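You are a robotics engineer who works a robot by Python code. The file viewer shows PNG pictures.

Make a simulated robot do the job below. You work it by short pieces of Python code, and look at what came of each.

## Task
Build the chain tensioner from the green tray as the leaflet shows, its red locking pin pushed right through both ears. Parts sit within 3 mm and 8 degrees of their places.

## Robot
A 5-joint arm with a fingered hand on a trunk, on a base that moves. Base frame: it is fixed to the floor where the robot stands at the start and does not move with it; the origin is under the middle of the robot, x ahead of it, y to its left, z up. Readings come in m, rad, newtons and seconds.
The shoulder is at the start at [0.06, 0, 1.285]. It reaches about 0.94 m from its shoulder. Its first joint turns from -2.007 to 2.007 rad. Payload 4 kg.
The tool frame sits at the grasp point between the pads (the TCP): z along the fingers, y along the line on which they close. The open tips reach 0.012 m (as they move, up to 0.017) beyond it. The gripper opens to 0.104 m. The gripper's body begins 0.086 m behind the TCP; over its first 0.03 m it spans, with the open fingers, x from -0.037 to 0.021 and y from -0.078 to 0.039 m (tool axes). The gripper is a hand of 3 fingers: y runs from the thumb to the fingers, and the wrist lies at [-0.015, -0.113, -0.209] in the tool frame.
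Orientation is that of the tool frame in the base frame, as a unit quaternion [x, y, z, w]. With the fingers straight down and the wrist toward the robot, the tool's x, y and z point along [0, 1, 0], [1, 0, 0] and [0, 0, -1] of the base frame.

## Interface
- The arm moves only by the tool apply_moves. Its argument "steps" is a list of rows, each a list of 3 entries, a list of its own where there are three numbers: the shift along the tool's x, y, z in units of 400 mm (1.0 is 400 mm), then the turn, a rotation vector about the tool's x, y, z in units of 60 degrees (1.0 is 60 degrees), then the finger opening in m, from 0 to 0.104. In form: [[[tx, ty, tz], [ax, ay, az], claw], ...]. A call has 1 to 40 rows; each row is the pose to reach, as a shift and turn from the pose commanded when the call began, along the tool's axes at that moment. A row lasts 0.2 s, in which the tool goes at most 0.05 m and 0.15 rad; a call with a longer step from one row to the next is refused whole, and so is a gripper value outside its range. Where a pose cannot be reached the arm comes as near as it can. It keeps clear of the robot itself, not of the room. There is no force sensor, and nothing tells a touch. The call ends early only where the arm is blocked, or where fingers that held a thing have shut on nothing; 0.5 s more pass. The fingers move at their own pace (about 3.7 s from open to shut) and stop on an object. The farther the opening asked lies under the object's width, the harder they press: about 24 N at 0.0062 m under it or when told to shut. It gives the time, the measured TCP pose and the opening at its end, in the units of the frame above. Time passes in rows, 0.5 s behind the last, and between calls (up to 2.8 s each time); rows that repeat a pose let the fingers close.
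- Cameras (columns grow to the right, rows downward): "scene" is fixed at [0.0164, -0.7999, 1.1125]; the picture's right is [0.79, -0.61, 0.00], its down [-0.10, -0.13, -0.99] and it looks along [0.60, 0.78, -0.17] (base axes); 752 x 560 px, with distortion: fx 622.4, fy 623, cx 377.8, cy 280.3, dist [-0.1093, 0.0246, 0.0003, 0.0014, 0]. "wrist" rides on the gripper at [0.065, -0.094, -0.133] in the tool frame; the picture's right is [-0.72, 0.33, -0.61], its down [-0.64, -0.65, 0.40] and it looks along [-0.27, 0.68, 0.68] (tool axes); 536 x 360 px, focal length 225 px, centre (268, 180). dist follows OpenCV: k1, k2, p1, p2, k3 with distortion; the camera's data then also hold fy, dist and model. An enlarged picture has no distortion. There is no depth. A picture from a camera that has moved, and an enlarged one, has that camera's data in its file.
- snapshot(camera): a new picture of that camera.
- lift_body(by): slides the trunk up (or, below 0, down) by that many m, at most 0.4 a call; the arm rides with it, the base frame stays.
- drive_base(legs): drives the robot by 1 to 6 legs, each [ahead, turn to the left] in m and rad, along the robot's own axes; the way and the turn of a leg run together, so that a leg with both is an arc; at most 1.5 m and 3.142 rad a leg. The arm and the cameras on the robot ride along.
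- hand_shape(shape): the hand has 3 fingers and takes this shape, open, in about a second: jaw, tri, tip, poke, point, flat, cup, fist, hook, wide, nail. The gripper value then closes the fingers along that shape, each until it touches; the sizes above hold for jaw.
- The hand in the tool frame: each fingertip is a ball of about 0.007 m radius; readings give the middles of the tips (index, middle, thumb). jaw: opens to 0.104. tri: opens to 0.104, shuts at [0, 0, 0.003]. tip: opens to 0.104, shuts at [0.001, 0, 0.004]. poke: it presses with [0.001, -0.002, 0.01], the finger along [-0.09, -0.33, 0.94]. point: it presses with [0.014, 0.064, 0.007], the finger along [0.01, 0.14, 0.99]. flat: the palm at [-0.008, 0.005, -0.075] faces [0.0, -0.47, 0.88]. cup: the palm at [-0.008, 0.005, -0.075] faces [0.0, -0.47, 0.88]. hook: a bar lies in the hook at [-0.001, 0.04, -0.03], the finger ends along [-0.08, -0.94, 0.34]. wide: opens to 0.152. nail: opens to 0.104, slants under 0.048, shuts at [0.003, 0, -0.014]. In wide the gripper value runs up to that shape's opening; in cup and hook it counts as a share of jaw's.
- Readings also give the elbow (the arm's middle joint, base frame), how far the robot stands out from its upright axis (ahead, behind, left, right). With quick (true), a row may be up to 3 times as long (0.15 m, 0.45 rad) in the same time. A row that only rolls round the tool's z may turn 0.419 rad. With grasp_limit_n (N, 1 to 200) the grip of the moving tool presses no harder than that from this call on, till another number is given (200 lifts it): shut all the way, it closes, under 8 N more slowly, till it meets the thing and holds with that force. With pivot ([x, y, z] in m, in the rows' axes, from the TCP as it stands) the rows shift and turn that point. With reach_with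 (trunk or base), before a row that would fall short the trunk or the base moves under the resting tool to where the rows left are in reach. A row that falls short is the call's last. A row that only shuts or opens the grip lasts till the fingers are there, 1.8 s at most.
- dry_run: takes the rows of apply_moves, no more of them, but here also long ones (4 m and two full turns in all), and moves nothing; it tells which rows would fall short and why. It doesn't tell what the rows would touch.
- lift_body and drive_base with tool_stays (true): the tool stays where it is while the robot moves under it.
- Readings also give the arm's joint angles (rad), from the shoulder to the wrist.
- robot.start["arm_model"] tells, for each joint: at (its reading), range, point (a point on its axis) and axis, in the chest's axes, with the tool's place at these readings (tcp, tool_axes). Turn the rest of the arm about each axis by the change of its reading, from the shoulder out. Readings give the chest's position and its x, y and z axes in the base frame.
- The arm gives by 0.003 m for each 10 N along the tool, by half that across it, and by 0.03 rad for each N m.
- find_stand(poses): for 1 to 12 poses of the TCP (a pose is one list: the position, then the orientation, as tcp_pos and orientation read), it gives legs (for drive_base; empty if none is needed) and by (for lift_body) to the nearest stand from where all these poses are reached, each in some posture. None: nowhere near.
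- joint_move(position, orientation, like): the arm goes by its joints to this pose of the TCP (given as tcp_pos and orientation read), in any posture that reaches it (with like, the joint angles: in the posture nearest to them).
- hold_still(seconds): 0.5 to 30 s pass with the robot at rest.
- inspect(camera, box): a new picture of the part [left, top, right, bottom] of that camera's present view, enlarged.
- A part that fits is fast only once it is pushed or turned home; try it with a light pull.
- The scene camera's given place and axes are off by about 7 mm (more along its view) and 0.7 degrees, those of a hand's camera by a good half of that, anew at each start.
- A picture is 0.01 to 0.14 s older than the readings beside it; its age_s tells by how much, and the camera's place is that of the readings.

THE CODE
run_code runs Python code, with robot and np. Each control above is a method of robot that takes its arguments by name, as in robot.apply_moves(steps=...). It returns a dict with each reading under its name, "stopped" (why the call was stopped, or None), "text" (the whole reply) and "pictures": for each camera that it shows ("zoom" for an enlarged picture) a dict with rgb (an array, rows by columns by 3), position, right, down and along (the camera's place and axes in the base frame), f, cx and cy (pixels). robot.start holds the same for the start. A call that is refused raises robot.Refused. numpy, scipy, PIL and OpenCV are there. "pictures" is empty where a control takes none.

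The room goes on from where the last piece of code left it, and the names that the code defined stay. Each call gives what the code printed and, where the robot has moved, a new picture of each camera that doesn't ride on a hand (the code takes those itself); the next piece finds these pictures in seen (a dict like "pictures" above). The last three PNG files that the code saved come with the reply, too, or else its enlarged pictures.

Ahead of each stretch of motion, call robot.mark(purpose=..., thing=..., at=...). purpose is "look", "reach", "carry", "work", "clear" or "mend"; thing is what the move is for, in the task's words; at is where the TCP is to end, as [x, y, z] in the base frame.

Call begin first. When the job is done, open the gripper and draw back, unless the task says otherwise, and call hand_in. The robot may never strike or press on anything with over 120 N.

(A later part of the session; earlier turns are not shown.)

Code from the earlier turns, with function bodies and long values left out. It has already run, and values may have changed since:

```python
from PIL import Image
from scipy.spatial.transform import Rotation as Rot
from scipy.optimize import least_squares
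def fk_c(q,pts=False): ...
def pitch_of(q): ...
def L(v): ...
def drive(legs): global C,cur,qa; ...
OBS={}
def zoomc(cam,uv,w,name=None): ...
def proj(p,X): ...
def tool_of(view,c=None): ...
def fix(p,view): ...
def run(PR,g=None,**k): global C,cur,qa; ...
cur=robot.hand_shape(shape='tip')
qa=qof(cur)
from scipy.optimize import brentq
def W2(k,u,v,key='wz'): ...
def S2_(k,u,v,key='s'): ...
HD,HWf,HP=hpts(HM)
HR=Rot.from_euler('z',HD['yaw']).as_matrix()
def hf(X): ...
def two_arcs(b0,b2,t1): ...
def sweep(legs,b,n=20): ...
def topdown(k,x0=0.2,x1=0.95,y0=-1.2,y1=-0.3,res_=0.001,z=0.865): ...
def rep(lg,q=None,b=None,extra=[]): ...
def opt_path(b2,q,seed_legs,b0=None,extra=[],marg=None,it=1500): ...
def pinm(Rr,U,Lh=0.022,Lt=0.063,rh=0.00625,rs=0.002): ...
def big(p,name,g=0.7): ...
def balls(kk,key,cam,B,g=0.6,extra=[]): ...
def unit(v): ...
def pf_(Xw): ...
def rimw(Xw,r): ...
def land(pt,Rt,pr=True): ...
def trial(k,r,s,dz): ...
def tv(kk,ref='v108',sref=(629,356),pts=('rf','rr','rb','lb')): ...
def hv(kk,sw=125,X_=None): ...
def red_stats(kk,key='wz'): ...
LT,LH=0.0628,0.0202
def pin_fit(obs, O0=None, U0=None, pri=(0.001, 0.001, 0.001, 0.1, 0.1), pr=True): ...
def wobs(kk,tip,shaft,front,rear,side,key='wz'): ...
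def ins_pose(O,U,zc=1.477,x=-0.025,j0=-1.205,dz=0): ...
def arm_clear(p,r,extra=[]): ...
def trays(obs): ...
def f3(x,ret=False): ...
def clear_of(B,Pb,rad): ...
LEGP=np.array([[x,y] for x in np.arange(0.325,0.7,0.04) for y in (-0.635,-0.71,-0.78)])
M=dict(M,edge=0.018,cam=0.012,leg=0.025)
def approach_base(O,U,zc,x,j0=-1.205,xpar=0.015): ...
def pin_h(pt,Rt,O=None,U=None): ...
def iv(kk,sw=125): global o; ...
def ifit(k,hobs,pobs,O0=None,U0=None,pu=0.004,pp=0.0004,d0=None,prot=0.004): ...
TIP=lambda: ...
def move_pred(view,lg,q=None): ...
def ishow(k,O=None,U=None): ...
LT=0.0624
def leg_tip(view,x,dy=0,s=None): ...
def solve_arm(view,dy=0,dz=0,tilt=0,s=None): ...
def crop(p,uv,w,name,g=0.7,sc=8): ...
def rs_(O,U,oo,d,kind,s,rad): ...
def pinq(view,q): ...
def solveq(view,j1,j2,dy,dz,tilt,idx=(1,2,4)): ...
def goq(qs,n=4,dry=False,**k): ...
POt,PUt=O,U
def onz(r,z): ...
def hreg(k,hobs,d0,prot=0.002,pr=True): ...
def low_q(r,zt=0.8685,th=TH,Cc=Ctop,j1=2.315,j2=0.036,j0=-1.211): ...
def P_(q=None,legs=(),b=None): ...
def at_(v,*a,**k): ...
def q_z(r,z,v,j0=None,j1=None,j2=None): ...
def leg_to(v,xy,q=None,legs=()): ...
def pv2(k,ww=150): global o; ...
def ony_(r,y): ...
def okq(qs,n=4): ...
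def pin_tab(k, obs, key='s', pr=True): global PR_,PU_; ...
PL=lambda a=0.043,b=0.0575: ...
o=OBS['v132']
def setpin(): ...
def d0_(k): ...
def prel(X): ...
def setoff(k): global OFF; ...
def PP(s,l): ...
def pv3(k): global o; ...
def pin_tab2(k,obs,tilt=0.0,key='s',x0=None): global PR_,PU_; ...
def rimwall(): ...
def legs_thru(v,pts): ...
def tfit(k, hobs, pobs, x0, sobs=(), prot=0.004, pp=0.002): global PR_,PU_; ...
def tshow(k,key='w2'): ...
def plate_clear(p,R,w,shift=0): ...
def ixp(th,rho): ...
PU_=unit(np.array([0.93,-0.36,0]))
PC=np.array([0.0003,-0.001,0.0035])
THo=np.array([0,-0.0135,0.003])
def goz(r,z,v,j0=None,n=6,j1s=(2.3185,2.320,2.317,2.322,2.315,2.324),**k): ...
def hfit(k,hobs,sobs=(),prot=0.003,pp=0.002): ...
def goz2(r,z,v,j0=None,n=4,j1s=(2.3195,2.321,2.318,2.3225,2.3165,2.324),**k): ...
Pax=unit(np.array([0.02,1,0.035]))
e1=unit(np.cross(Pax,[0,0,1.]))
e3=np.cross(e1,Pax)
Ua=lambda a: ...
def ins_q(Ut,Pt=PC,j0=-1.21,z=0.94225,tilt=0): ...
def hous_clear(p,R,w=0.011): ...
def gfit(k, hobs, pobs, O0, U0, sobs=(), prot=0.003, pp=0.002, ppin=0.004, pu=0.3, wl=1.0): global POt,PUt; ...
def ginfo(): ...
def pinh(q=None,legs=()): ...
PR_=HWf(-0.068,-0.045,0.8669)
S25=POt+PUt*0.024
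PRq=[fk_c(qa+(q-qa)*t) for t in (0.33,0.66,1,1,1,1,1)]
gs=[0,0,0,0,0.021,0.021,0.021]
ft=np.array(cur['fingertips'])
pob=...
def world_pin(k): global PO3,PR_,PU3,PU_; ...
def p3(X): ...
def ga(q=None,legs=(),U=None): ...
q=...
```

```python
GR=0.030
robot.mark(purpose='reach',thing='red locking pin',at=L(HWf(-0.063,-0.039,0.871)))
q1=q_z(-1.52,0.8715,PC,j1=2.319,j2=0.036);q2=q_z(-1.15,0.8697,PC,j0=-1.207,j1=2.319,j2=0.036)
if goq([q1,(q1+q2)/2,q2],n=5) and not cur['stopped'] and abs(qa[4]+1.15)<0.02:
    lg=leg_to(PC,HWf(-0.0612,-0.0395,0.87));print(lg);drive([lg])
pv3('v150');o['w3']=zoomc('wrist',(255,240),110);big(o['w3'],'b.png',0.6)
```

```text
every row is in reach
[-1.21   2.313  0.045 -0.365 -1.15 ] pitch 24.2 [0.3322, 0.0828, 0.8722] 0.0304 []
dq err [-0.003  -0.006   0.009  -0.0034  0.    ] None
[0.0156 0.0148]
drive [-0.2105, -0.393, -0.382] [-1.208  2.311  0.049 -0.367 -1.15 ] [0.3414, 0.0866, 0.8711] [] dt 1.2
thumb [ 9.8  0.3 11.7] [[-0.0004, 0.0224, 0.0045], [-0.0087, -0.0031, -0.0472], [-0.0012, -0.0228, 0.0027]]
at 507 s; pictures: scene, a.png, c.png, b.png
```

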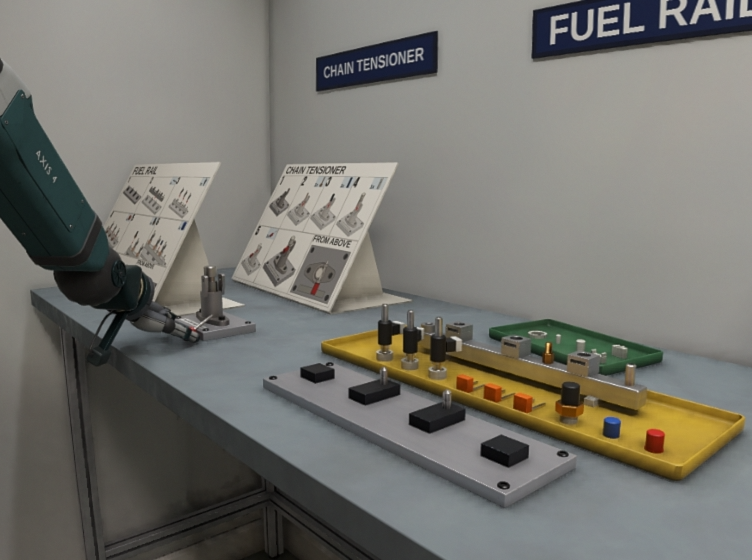

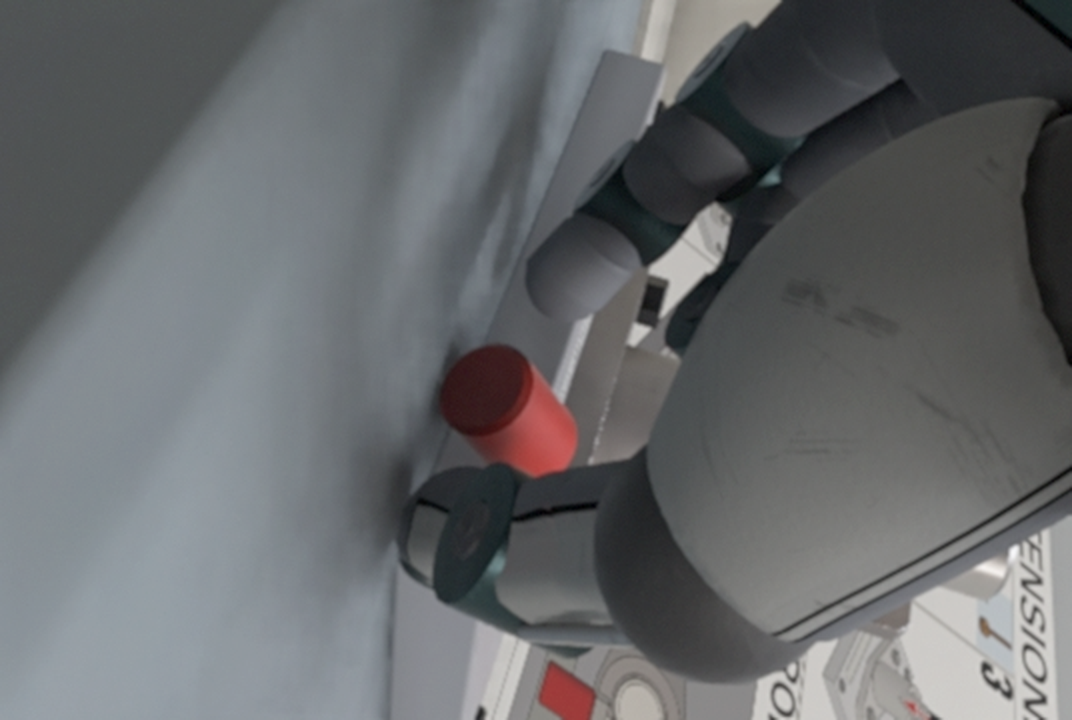

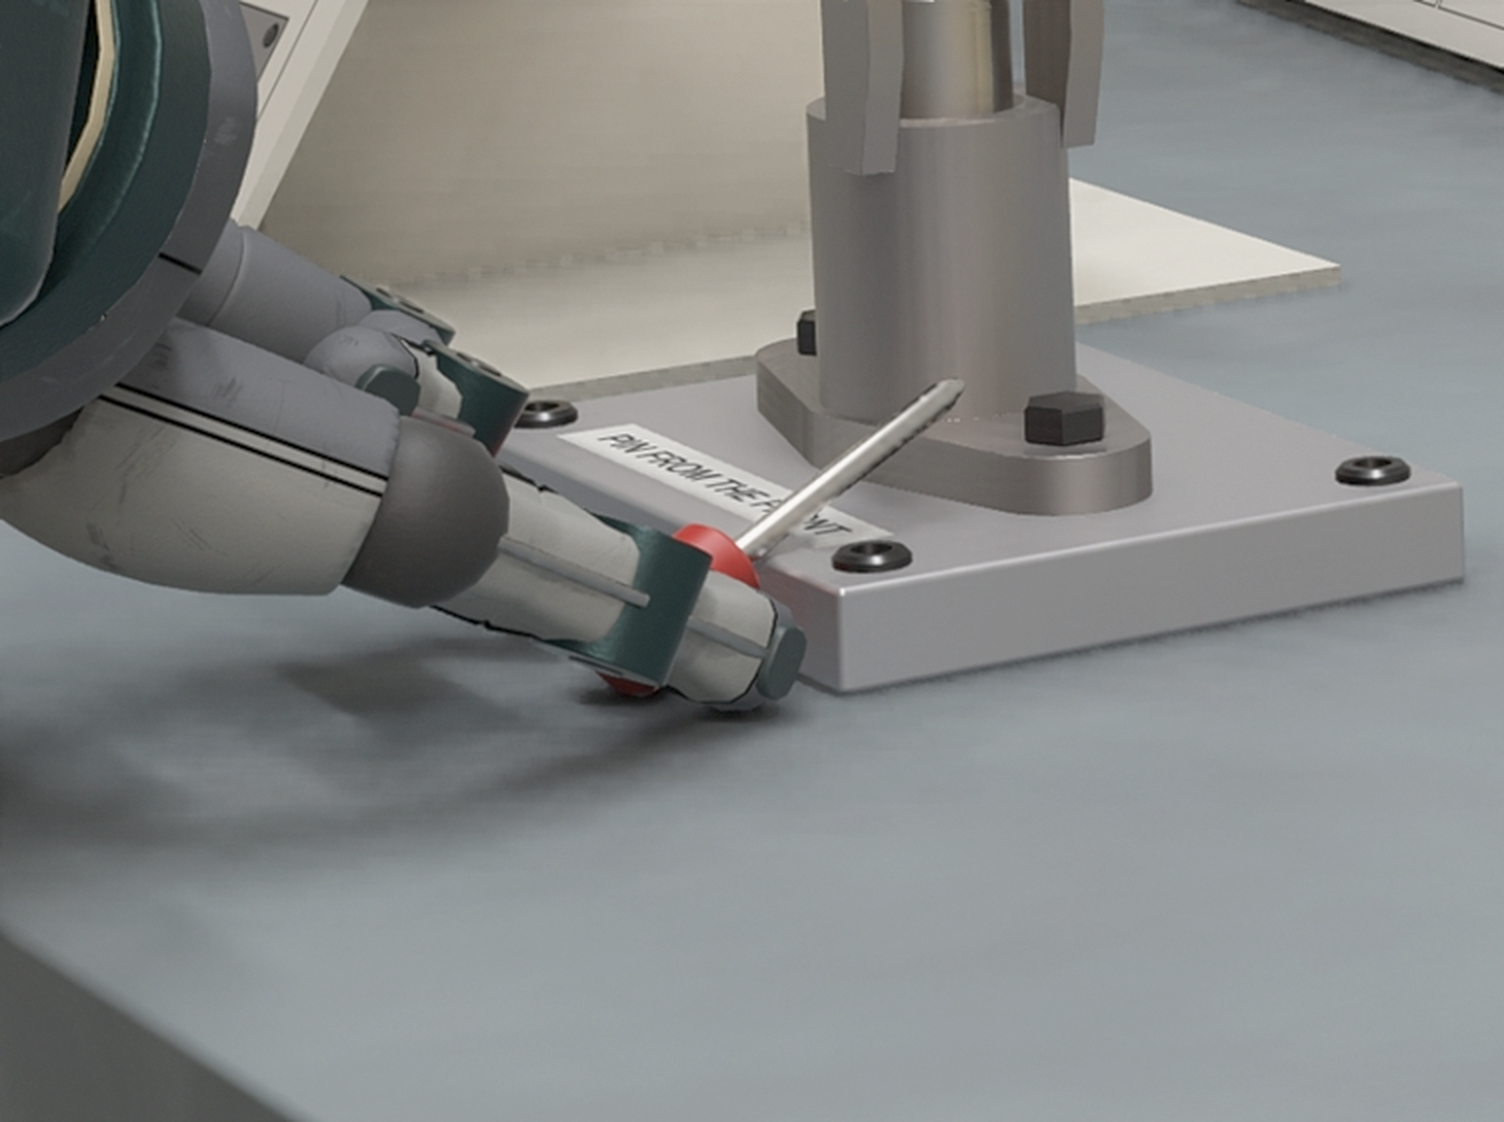

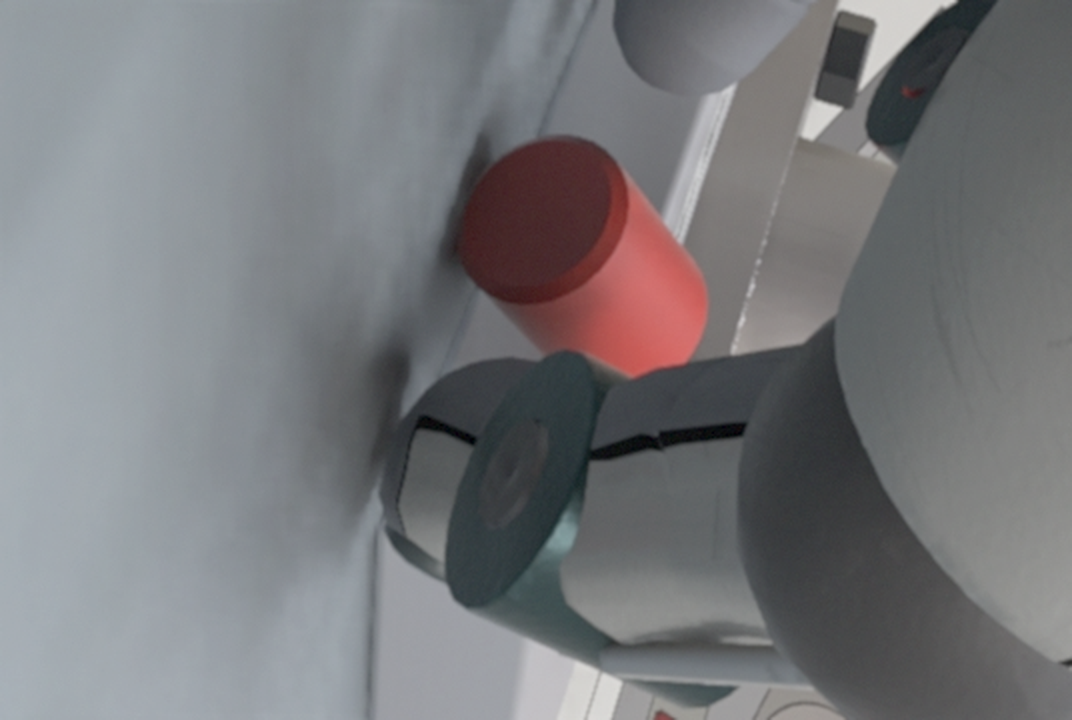

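```python
ft=np.array(cur['fingertips'])
def hand_pin():p,R=P_();return R.T@(PO3-p),R.T@PU3
pob=[('w3',536,214,'c',0,0),('w3',500,308,'s',0,0.0069),('w3',540,350,'s',0,0.0069),('w3',635,185,'s',0,0.0069),('w3',690,257,'s',0,0.0069),('w3',708,305,'r',LH-0.001,0.0069),('s',960,383,'c',LT,0),('s',760,520,'s',0,0.002),('s',930,385,'s',0,0.002),('s',765,553,'s',0,0.002),('s',695,523,'r',LH-0.001,0.0069),('s',637,697,'r',0.001,0.0069)]
gfit('v150',[('FLb','w2',605,49),('FLt','w2',662,66),('bL','w3',864,62)],pob,*hand_pin(),[(ft[2],742,648)],ppin=0.01)
pinh();world_pin('v150');print(p3(at_(PC)),hf(at_(PC)),ga())
o['w4']=zoomc('wrist',(268,235),290);big(o['w4'],'a.png',0.7)
balls('v150','w3','w',[list(ft[2])+[0.0075],list(ft[0])+[0.0062]],extra=pinm(PO3,PU3,LH,LT,0.0069,0.002)).save('b.png')
```

```text
dd [-0.0018  0.001  -0.0015 -0.0008 -0.0005  0.0012] res [ 0.6 -0.4  0.  -0.5  0.4  0.  -0.   0.1 -0.1 -0.   0.  -0.1 -0.1 -0.1  0.  -0.1 -0.  -0.1  0.  -0.1 -0.2  0.1 -0.1  0.2  0.2  0.  -0.1 -0.1]
OFF [-0.0001 -0.0022 -0.0021  0.0009  0.0071  0.0039] vs reading [ 0.0007 -0.0037 -0.0002]
U [-0.813  0.238  0.531] a 57.4 skew 13.9 pinch s 11.3 off-centre 1.1 tips apart 45.2 n [-0.54  0.04 -0.84] axis pt [-0.0021 -0.0033  0.0029]
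rear [-68.5 -44.1 866.5] tip [-12.8 -29.9 890.9] yaw 14.3 tilt 23.0 | at edge: s 27.5 y -37.8 z 877.2
[10.2  2.5 -1.9] [-0.0594 -0.0391  0.8687] a 57.4 skew 13.9
at 507 s; pictures: a.png, b.png
```

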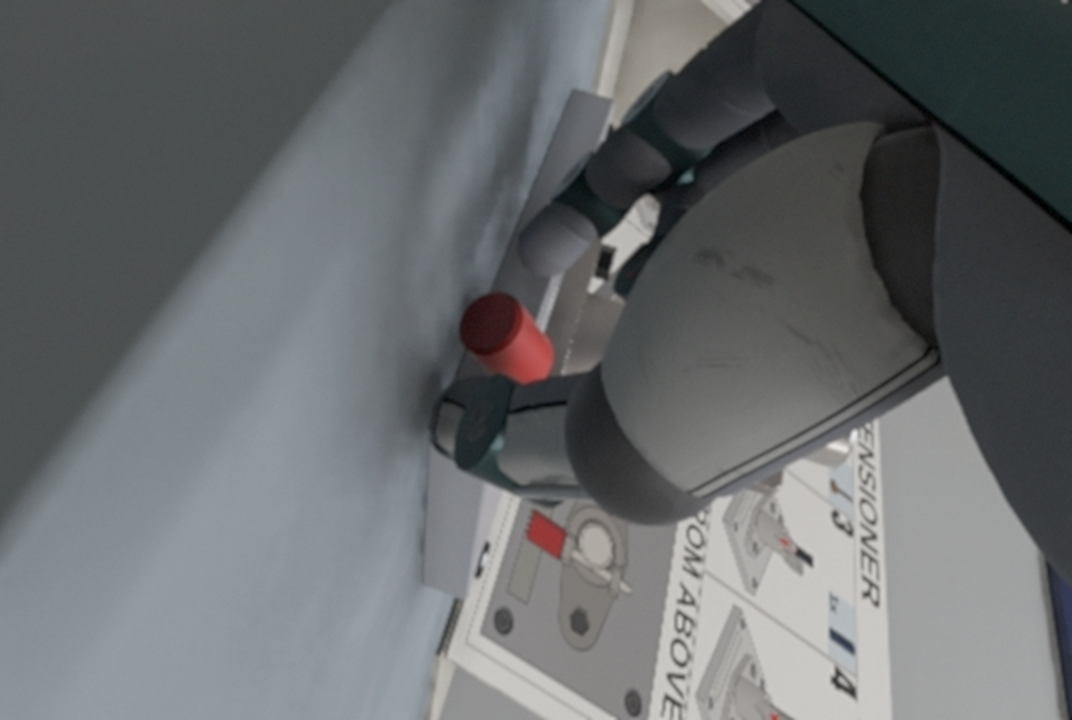

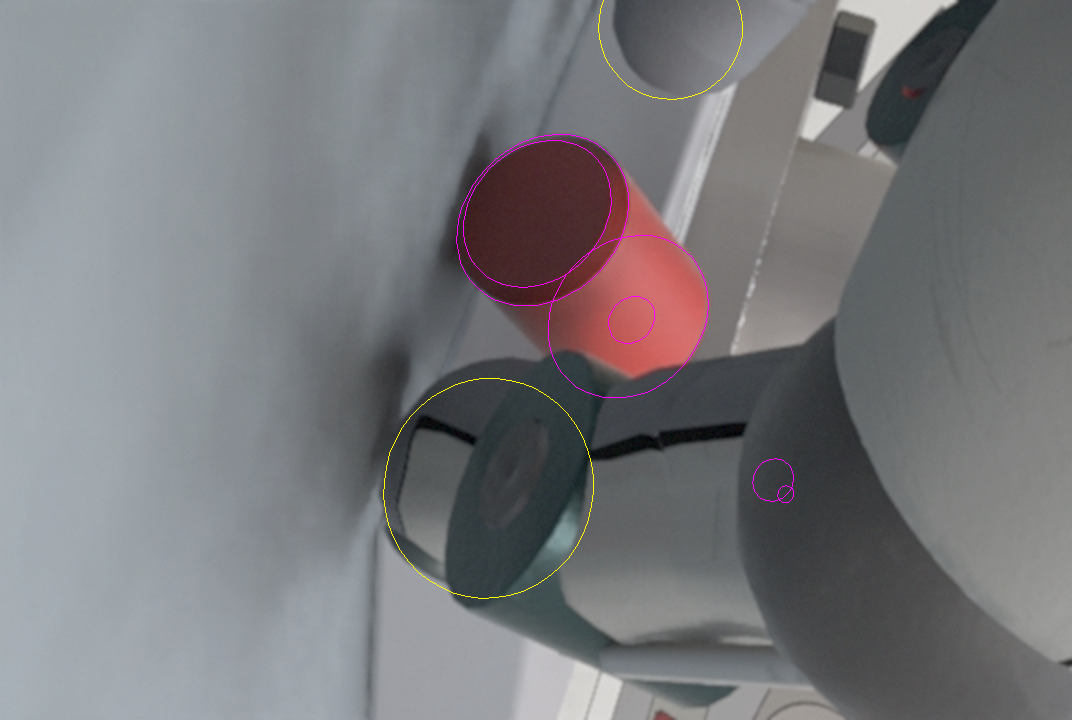

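```python
gfit('v150',[('FLb','w2',605,49),('FLt','w2',662,66),('bL','w3',864,62),('RRb','w4',422,585),('RRt','w4',463,599),('RR','w4',485,560)],pob,POt,PUt,[(ft[2],742,648)],ppin=0.01);pinh();world_pin('v150')
def pick_pose(r,skew=0,s=0.0075,j0=-1.21):
    G=PO3+PU3*s;q=q_z(r,G[2],PC,j0,2.3185,0.036)
    h=brentq(lambda h:(P_(q,b=(0,0,h))[1]@Pax)@PU3-np.sin(np.radians(skew)),-0.8,0.6);return q,np.r_[(G-at_(PC,q,b=(0,0,h)))[:2],h]
for r in [-1.2,-1.15,-1.1,-1.05,-1.0]:
    q,b=pick_pose(r);p,R=P_(q,b=b);Ut=R.T@PU3;a=np.degrees(np.arctan2(-Ut@e1,Ut@e3));qi=ins_q(Ut);u=P_(qi,b=(0,0,0))[1]@Ut;az=np.arctan2(u[1],u[0])
    lg=least_squares(lambda l:at_(PC,qi,[l],b=b)[:2]-HWf(-0.08,-0.00925,0.94)[:2],[0,0]).x;u2=(P_(qi,[lg],b=b)[1]@Ut)@HR
    print(r,b.round(3),'a %.1f az in base %.1f'%(a,np.degrees(az)),'thumb z',at_(THo,q,b=b)[2].round(4),'after lift',hf(at_(PC,qi,b=b)).round(3),'leg',lg.round(3),'yaw then %.1f'%np.degrees(np.arctan2(u2[1],u2[0])))
```

```text
dd [ 0.0009  0.0011 -0.0001 -0.0002 -0.0023  0.0011] res [ 0.6 -0.5  0.  -0.5  0.4  0.  -0.   0.1  0.2  0.2 -0.6 -0.4 -0.4  1.1 -0.5  0.1 -0.2  0.7  0.  -0.  -0.2 -0.2 -0.1  0.  -0.1  0.  -0.1  0.  -0.1 -0.2  0.1
 -0.1  0.1  0.2 -0.   0.   0.1]
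OFF [ 0.0008 -0.0011 -0.0022  0.0007  0.0048  0.005 ] vs reading [ 0.0016 -0.0026 -0.0003]
U [-0.811  0.237  0.534] a 57.2 skew 13.9 pinch s 12.0 off-centre 1.4 tips apart 45.2 n [-0.54  0.04 -0.84] axis pt [-0.0023 -0.0035  0.0027]
rear [-68.3 -43.5 866.4] tip [-12.6 -29.3 890.7] yaw 14.3 tilt 22.9 | at edge: s 27.2 y -37.3 z 877.0
-1.2 [-0.092 -0.509 -0.156] a 55.0 az in base 6.8 thumb z 0.8696 after lift [-0.068 -0.     0.942] leg [-0.034 -0.035] yaw then -8.0
-1.15 [-0.069 -0.525 -0.119] a 56.5 az in base 5.7 thumb z 0.8691 after lift [-0.069 -0.001  0.942] leg [-0.03  -0.031] yaw then -6.8
-1.1 [-0.045 -0.541 -0.082] a 58.1 az in base 4.5 thumb z 0.8687 after lift [-0.07  -0.002  0.942] leg [-0.027 -0.027] yaw then -5.6
-1.05 [-0.02  -0.556 -0.045] a 59.9 az in base 3.3 thumb z 0.8682 after lift [-0.071 -0.003  0.942] leg [-0.024 -0.023] yaw then -4.5
-1.0 [ 0.006 -0.57  -0.007] a 61.7 az in base 1.9 thumb z 0.8678 after lift [-0.072 -0.004  0.942] leg [-0.021 -0.02 ] yaw then -3.4
at 507 s; pictures: none, as the robot has not moved
```

```python
qg,bg=pick_pose(-1.0,skew=-1,s=0.008);print(bg)
qu=q_z(-1.0,0.915,PC,-1.21,2.3185,0.036);print(np.degrees(pitch_of(qu)),hf(at_(PC,qu)))
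b0=np.array(cur['robot x, y, heading']);M2=dict(M);M2['housing']=0.03
ex=[[0,0.023,0.004,0.007],[0,-0.023,0.003,0.008]]
for t1 in [-0.6,-0.4,-0.3,-0.2,0.3,0.5,0.7]:
    lg=two_arcs(b0,bg,t1);rep(lg,qu,extra=ex)
for seed in ([[-0.1,-0.3],[0.3,0.3],[0.05,0.35]],[[0.0,-0.3],[0.3,0.2],[0.0,0.5]],[[0.2,-0.3],[0.2,0.7],[-0.1,0.0]]):
    lg=opt_path(bg,qu,seed,extra=ex,marg=M2,it=900)
    print('   ',[hf(at_(PC,qu,b=b))[:2].round(2).tolist() for b in sweep(lg,b0,4)])
```

```text
[ 0.019  -0.5763  0.0128]
10.876562368551866 [-0.0469 -0.0186  0.915 ]
[[0.2863, -0.6], [0.0125, 0.9948]] {'leafFR': 0.113, 'leafCT': 0.157, 'inj': -0.009, 'rail': -0.005, 'housing': 0.002, 'wall': 0.133, 'cam': 0.36, 'right': 0.046, 'lwall': 0.36, 'leafCP': 0.137, 'edge': 0.184, 'basewall': 0.631, 'leg': -0.057} base box [-0.21 -0.58 -0.98] [ 0.02 -0.39  0.01]
[[0.4303, -0.4], [-0.1413, 0.7948]] {'leafFR': 0.113, 'leafCT': 0.13, 'inj': -0.011, 'rail': -0.014, 'housing': -0.002, 'wall': 0.033, 'cam': 0.36, 'right': 0.075, 'lwall': 0.36, 'leafCP': 0.155, 'edge': 0.071, 'basewall': 0.631, 'leg': -0.154} base box [-0.21 -0.63 -0.78] [ 0.15 -0.39  0.01]
[[0.5005, -0.3], [-0.2163, 0.6948]] {'leafFR': 0.113, 'leafCT': 0.115, 'inj': -0.012, 'rail': -0.013, 'housing': -0.003, 'wall': 0.002, 'cam': 0.36, 'right': 0.1, 'lwall': 0.36, 'leafCP': 0.171, 'edge': 0.012, 'basewall': 0.631, 'leg': -0.211} base box [-0.21 -0.65 -0.68] [ 0.22 -0.39  0.01]
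[[0.5695, -0.2], [-0.29, 0.5948]] {'leafFR': 0.113, 'leafCT': 0.099, 'inj': -0.016, 'rail': -0.014, 'housing': -0.005, 'wall': -0.007, 'cam': 0.36, 'right': 0.132, 'lwall': 0.36, 'leafCP': 0.205, 'edge': -0.049, 'basewall': 0.631, 'leg': -0.271} base box [-0.21 -0.66 -0.58] [ 0.29 -0.39  0.01]
[[0.897, 0.3], [-0.6408, 0.0948]] {'leafFR': 0.113, 'leafCT': 0.003, 'inj': 0.037, 'rail': 0.012, 'housing': -0.006, 'wall': -0.031, 'cam': 0.36, 'right': 0.36, 'lwall': 0.36, 'leafCP': 0.36, 'edge': -0.35, 'basewall': 0.631, 'leg': -0.283} base box [-0.21 -0.6  -0.38] [ 0.66 -0.39  0.01]
[[1.0197, 0.5], [-0.7729, -0.1052]] {'leafFR': 0.113, 'leafCT': -0.016, 'inj': 0.061, 'rail': 0.057, 'housing': -0.003, 'wall': -0.03, 'cam': 0.36, 'right': 0.36, 'lwall': 0.36, 'leafCP': 0.36, 'edge': -0.472, 'basewall': 0.631, 'leg': -0.257} base box [-0.21 -0.58 -0.38] [ 0.79 -0.39  0.12]
[[1.1377, 0.7], [-0.9002, -0.3052]] {'leafFR': 0.11, 'leafCT': -0.015, 'inj': 0.083, 'rail': 0.095, 'housing': -0.005, 'wall': -0.029, 'cam': 0.36, 'right': 0.36, 'lwall': 0.36, 'leafCP': 0.36, 'edge': -0.62, 'basewall': 0.631, 'leg': -0.248} base box [-0.21 -0.58 -0.38] [ 0.9  -0.39  0.32]
cost 5.03 [[-0.0649, -0.4595], [0.3533, 0.3413], [0.007, 0.513]] {'leafFR': 0.113, 'leafCT': 0.156, 'inj': -0.001, 'rail': 0.005, 'housing': 0.005, 'wall': 0.246, 'cam': 0.36, 'right': 0.243, 'lwall': 0.36, 'leafCP': 0.36, 'edge': 0.238, 'basewall': 0.581, 'leg': 0.017} base box [-0.26 -0.58 -0.84] [ 0.02 -0.36  0.01]
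    [[-0.05, -0.02], [-0.0, -0.1], [0.03, -0.2], [0.04, -0.29], [0.04, -0.29], [0.1, -0.3], [0.16, -0.3], [0.21, -0.29], [0.21, -0.29], [0.14, -0.18], [0.05, -0.1], [-0.05, -0.02]]
cost 6.24 [[0.0563, -0.5689], [0.1818, 0.3064], [0.0636, 0.6573]] {'leafFR': 0.113, 'leafCT': 0.17, 'inj': -0.004, 'rail': -0.006, 'housing': 0.005, 'wall': 0.245, 'cam': 0.36, 'right': 0.175, 'lwall': 0.36, 'leafCP': 0.32, 'edge': 0.27, 'basewall': 0.625, 'leg': 0.017} base box [-0.21 -0.58 -0.95] [ 0.02 -0.39  0.01]
    [[-0.05, -0.02], [0.04, -0.15], [0.11, -0.29], [0.15, -0.45], [0.15, -0.45], [0.17, -0.42], [0.19, -0.39], [0.21, -0.36], [0.21, -0.36], [0.15, -0.23], [0.06, -0.12], [-0.05, -0.02]]
cost 2.19 [[-0.2634, -0.3412], [0.0348, -0.4784], [0.5561, 1.2144]] {'leafFR': 0.113, 'leafCT': 0.247, 'inj': 0.096, 'rail': 0.171, 'housing': 0.024, 'wall': 0.36, 'cam': 0.36, 'right': 0.17, 'lwall': 0.36, 'leafCP': 0.36, 'edge': 0.302, 'basewall': 0.464, 'leg': 0.017} base box [-0.43 -0.58 -1.2 ] [ 0.02 -0.26  0.01]
    [[-0.05, -0.02], [-0.08, -0.05], [-0.11, -0.07], [-0.14, -0.09], [-0.14, -0.09], [-0.11, -0.22], [-0.09, -0.35], [-0.1, -0.48], [-0.1, -0.48], [-0.02, -0.34], [-0.0, -0.18], [-0.05, -0.02]]
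at 507 s; pictures: none, as the robot has not moved
```

```python
o=OBS['v150'];o['sl']=zoomc('scene',(100,370),220);big(o['sl'],'a.png',0.5)
big(o['w'],'b.png',0.7);big(OBS['v131']['w'],'c.png',0.7)
```

```text
at 507 s; pictures: a.png, b.png, c.png
```

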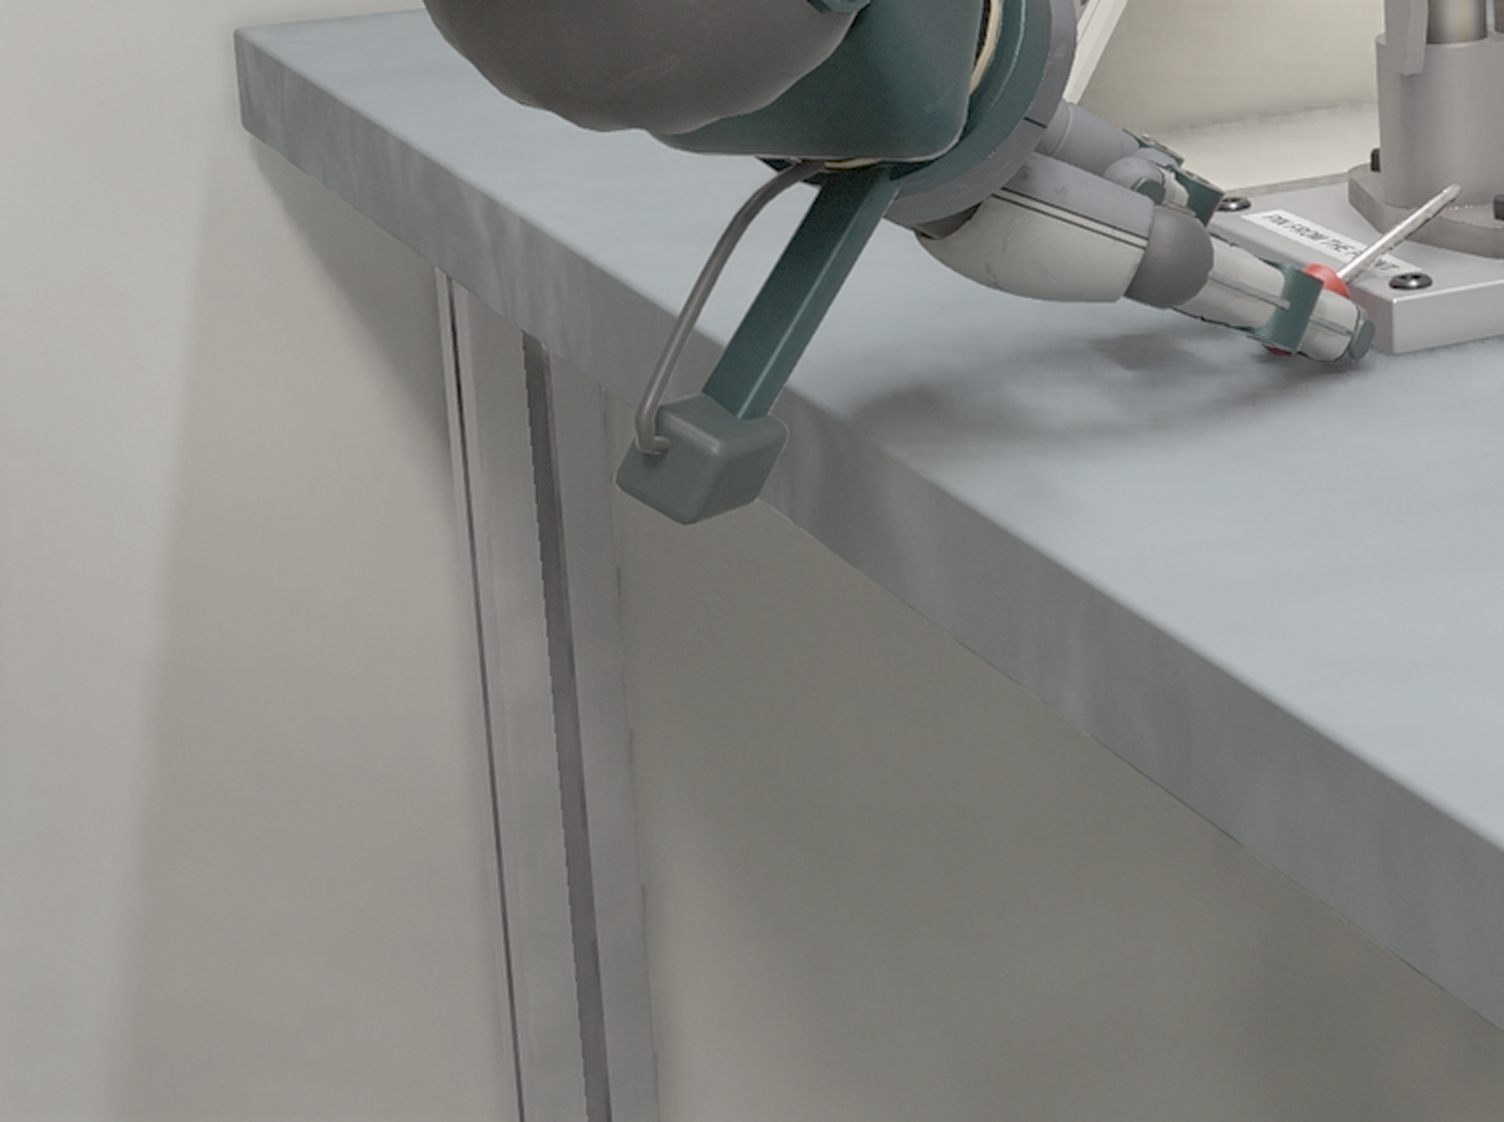

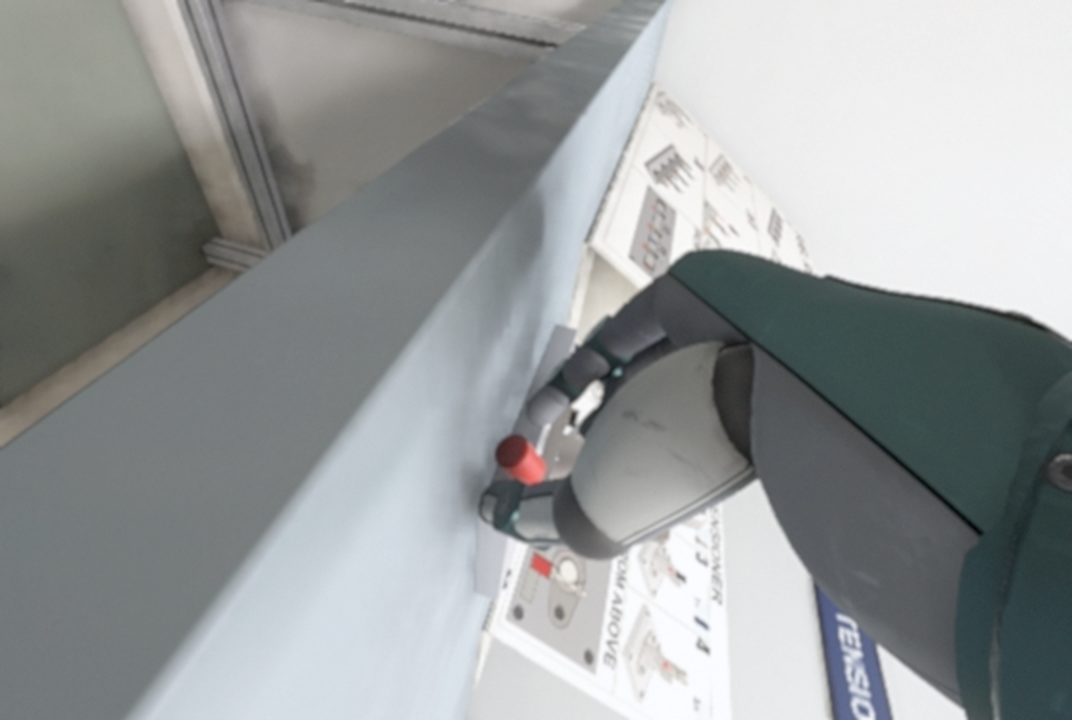

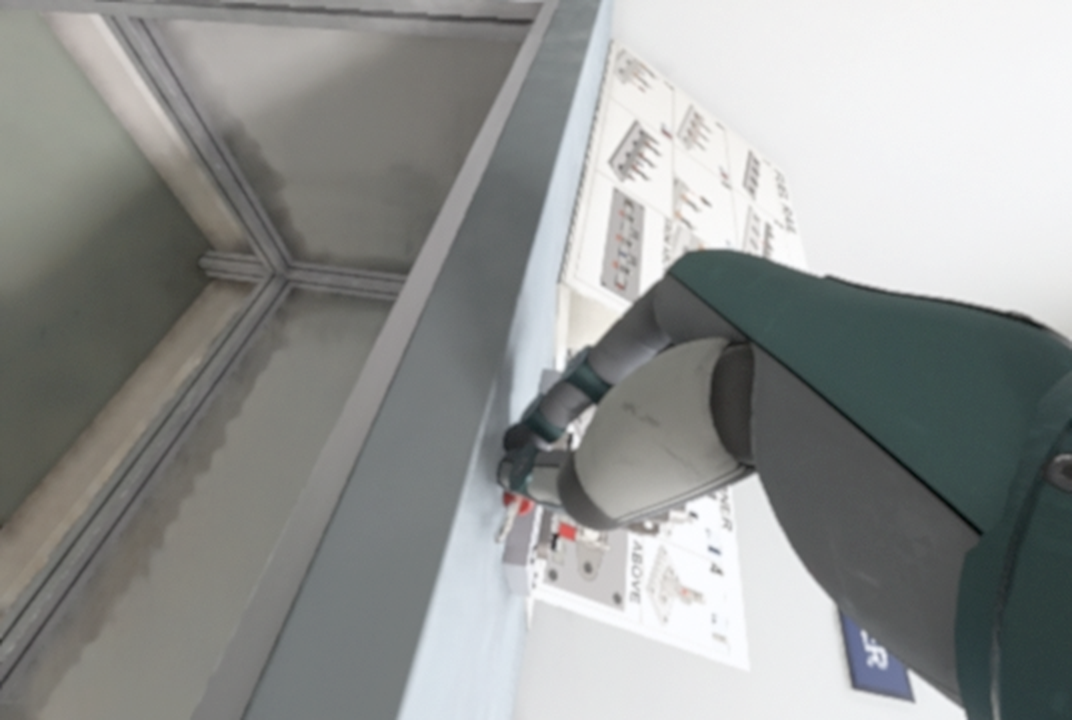

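```python
def tri2(rs):
    A=np.array([[d[1],-d[0]] for _,d in rs]);A/=np.linalg.norm(A,axis=1)[:,None];b=np.array([a@oo[:2] for a,(oo,_) in zip(A,rs)]);return np.linalg.lstsq(A,b,rcond=None)[0]
X=tri2([S2_('v150',645,900,'sl'),W2('v150',450,42,'w'),W2('v131',450,36,'w')]);print('leg rear-inner edge',X,hf(np.r_[X,0]))
print('corner',hf(onz(S2_('v150',235,30,'sl'),0.86)),'edge',hf(onz(S2_('v150',1500,850,'sl'),0.86)))
for yh in [0.46,0.49,0.52]:
    out=[]
    for u,v in [(523,900),(645,900)]:
        oo,d=S2_('v150',u,v,'sl');oh,dh=hf(oo),d@HR;out.append((oh+dh*(yh-oh[1])/dh[1])[0].round(3))
    print(yh,out)
cand=[]
for kk in OBS:
    try:
        pf=fix(OBS[kk]['w'],kk)
        for Xq in ([0.33,-0.7,0.86],[0.45,-0.7,0.86],[0.33,-0.68,0.3]):
            Xq=np.array(Xq);uv=proj(pf,Xq)
            if (Xq-pf['position'])@pf['along']>0 and 0<uv[0]<536 and 0<uv[1]<360:cand.append((kk,Xq[[0,2]].tolist(),uv.round().tolist()))
    except Exception as e:pass
print(cand)
```

```text
leg rear-inner edge [0.3012 0.6476] [-0.0653  0.5279  0.    ]
corner [-0.1593  0.557   0.86  ] edge [-0.1615 -0.3405  0.86  ]
0.46 [np.float64(-0.118), np.float64(-0.081)]
0.49 [np.float64(-0.111), np.float64(-0.073)]
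0.52 [np.float64(-0.104), np.float64(-0.065)]
[('v27', [0.33, 0.3], [477.0, 344.0]), ('v28', [0.33, 0.3], [474.0, 341.0]), ('v29', [0.45, 0.86], [467.0, 87.0]), ('v29', [0.33, 0.3], [435.0, 306.0]), ('v30', [0.45, 0.86], [467.0, 88.0]), ('v30', [0.33, 0.3], [439.0, 309.0]), ('v31', [0.33, 0.3], [479.0, 351.0]), ('v32', [0.33, 0.3], [465.0, 340.0]), ('v33', [0.45, 0.86], [535.0, 99.0]), ('v33', [0.33, 0.3], [465.0, 339.0]), ('v34', [0.33, 0.3], [514.0, 327.0]), ('v82', [0.45, 0.86], [432.0, 48.0]), ('v83', [0.45, 0.86], [423.0, 35.0]), ('v84', [0.45, 0.86], [422.0, 36.0]), ('v85', [0.45, 0.86], [421.0, 35.0]), ('v86', [0.45, 0.86], [425.0, 41.0]), ('v87', [0.45, 0.86], [446.0, 71.0])]
at 507 s; pictures: none, as the robot has not moved
```

```python
so=[(OBS[k]['r']['stands out'][0],k) for k in OBS if OBS[k].get('r') and 'stands out' in OBS[k]['r']];print(sorted(so)[:12])
ims=[topdown(k,0.2,0.95,-1.1,-0.35,0.0012) for k in ['v29','v82']];Image.fromarray(np.hstack(ims)).save('a.png');big(OBS['v29']['w'],'b.png',0.6)
print(robot.start['text'][:1500])
```

```text
[(0.329, 'v0'), (0.345, 'v137'), (0.346, 'v131'), (0.346, 'v136'), (0.346, 'v79'), (0.347, 'v130'), (0.347, 'v134'), (0.347, 'v135'), (0.347, 'v76'), (0.347, 'v77'), (0.347, 'v78'), (0.347, 'v80')]
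clock: 0.0
tcp_pos: [0.2785, 0.1909, 0.6154]
orientation: [0.407, 0.777, 0.449, 0.171]
gripper_width: 0.1037
shape: jaw
fingertips: [[0.0052, 0.0578, 0.0034], [-0.0112, 0.0597, 0.0038], [0.0003, -0.0588, 0.0018]]
joint angles: [-0.651, 2.59, 0.0, 0.92, 0.0, -2.011, 0.099]
elbow: [0.1767, 0.0886, 0.9746]
trunk travel left (down, up): [-0.798, 0.192]
robot x, y, heading: [0.0002, -0.0035, 0.001]
stands out: [0.329, 0.286, 0.326, 0.326]
chest position: [-0.0001, -0.0008, 1.2852]
chest axes: [[1.0, 0.0, 0.0], [0.0, 1.0, -0.0001], [0.0, 0.0001, 1.0]]
at 507 s; pictures: a.png, b.png
```

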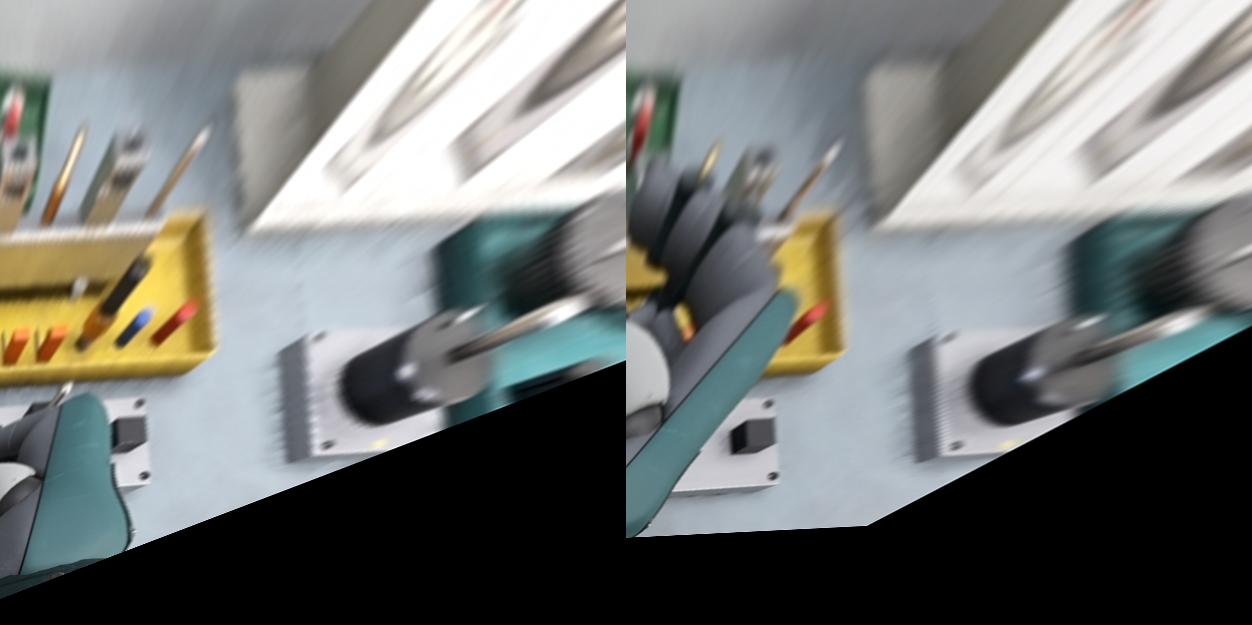

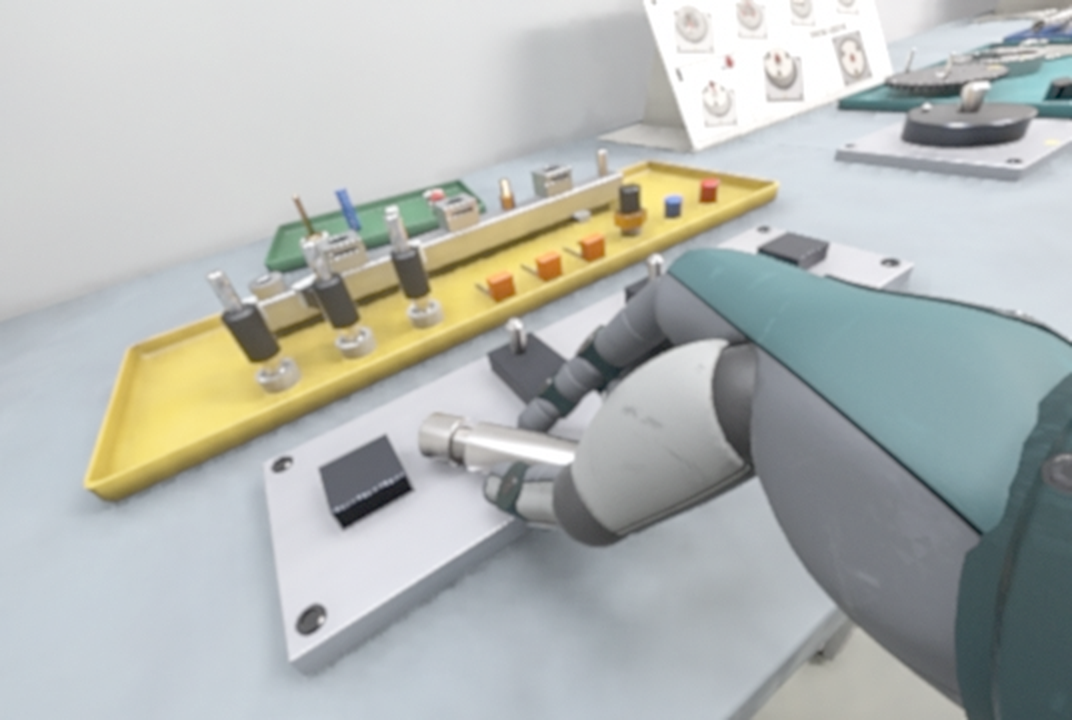

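```python
import inspect as _i
try:
    print('leg',onz(W2('v29',825,655,'w'),0))
except Exception as e: print(e)
print(LEGP)
```

```text
leg [ 0.362 -0.733  0.   ]
[[ 0.325 -0.635]
 [ 0.325 -0.71 ]
 [ 0.325 -0.78 ]
 [ 0.365 -0.635]
 [ 0.365 -0.71 ]
 [ 0.365 -0.78 ]
 [ 0.405 -0.635]
 [ 0.405 -0.71 ]
 [ 0.405 -0.78 ]
 [ 0.445 -0.635]
 [ 0.445 -0.71 ]
 [ 0.445 -0.78 ]
 [ 0.485 -0.635]
 [ 0.485 -0.71 ]
 [ 0.485 -0.78 ]
 [ 0.525 -0.635]
 [ 0.525 -0.71 ]
 [ 0.525 -0.78 ]
 [ 0.565 -0.635]
 [ 0.565 -0.71 ]
 [ 0.565 -0.78 ]
 [ 0.605 -0.635]
 [ 0.605 -0.71 ]
 [ 0.605 -0.78 ]
 [ 0.645 -0.635]
 [ 0.645 -0.71 ]
 [ 0.645 -0.78 ]
 [ 0.685 -0.635]
 [ 0.685 -0.71 ]
 [ 0.685 -0.78 ]]
at 507 s; pictures: none, as the robot has not moved
```

```python
print(cur['text'])
print(M, e1,e3)
big(OBS['v29']['w'],'a.png',0.6)
sp=robot.snapshot(camera='scene')['pictures']['scene'];big(sp,'b.png',0.8)
big(OBS['v150']['w2'],'c.png',0.7)
```

```text
clock: 507.4
tcp_pos: [0.3414, 0.0866, 0.8711]
orientation: [-0.022, 0.88, 0.041, 0.472]
gripper_width: 0.0304
shape: tip
fingertips: [[-0.0004, 0.0224, 0.0045], [-0.0087, -0.0031, -0.0472], [-0.0012, -0.0228, 0.0027]]
joint angles: [-1.208, 2.311, 0.0, 0.049, 0.0, -0.367, -1.15]
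elbow: [-0.0016, -0.2492, 1.2192]
trunk travel left (down, up): [-0.989, 0.001]
robot x, y, heading: [-0.2105, -0.393, -0.382]
stands out: [0.361, 0.286, 0.683, 0.326]
chest position: [-0.2103, -0.3941, 1.4763]
chest axes: [[0.9293, -0.3692, -0.0007], [0.3692, 0.9293, -0.0003], [0.0007, 0.0, 1.0]]
{'leafFR': 0.06, 'leafCT': 0.08, 'inj': 0.016, 'rail': 0.03, 'housing': 0.045, 'wall': 0.08, 'cam': 0.012, 'right': 0.025, 'lwall': 0.08, 'edge': 0.018, 'basewall': 0.06, 'leafCP': 0.06, 'leg': 0.025} [ 0.9998 -0.02    0.    ] [-0.0007 -0.035   0.9994]
at 507 s; pictures: a.png, b.png, c.png
```

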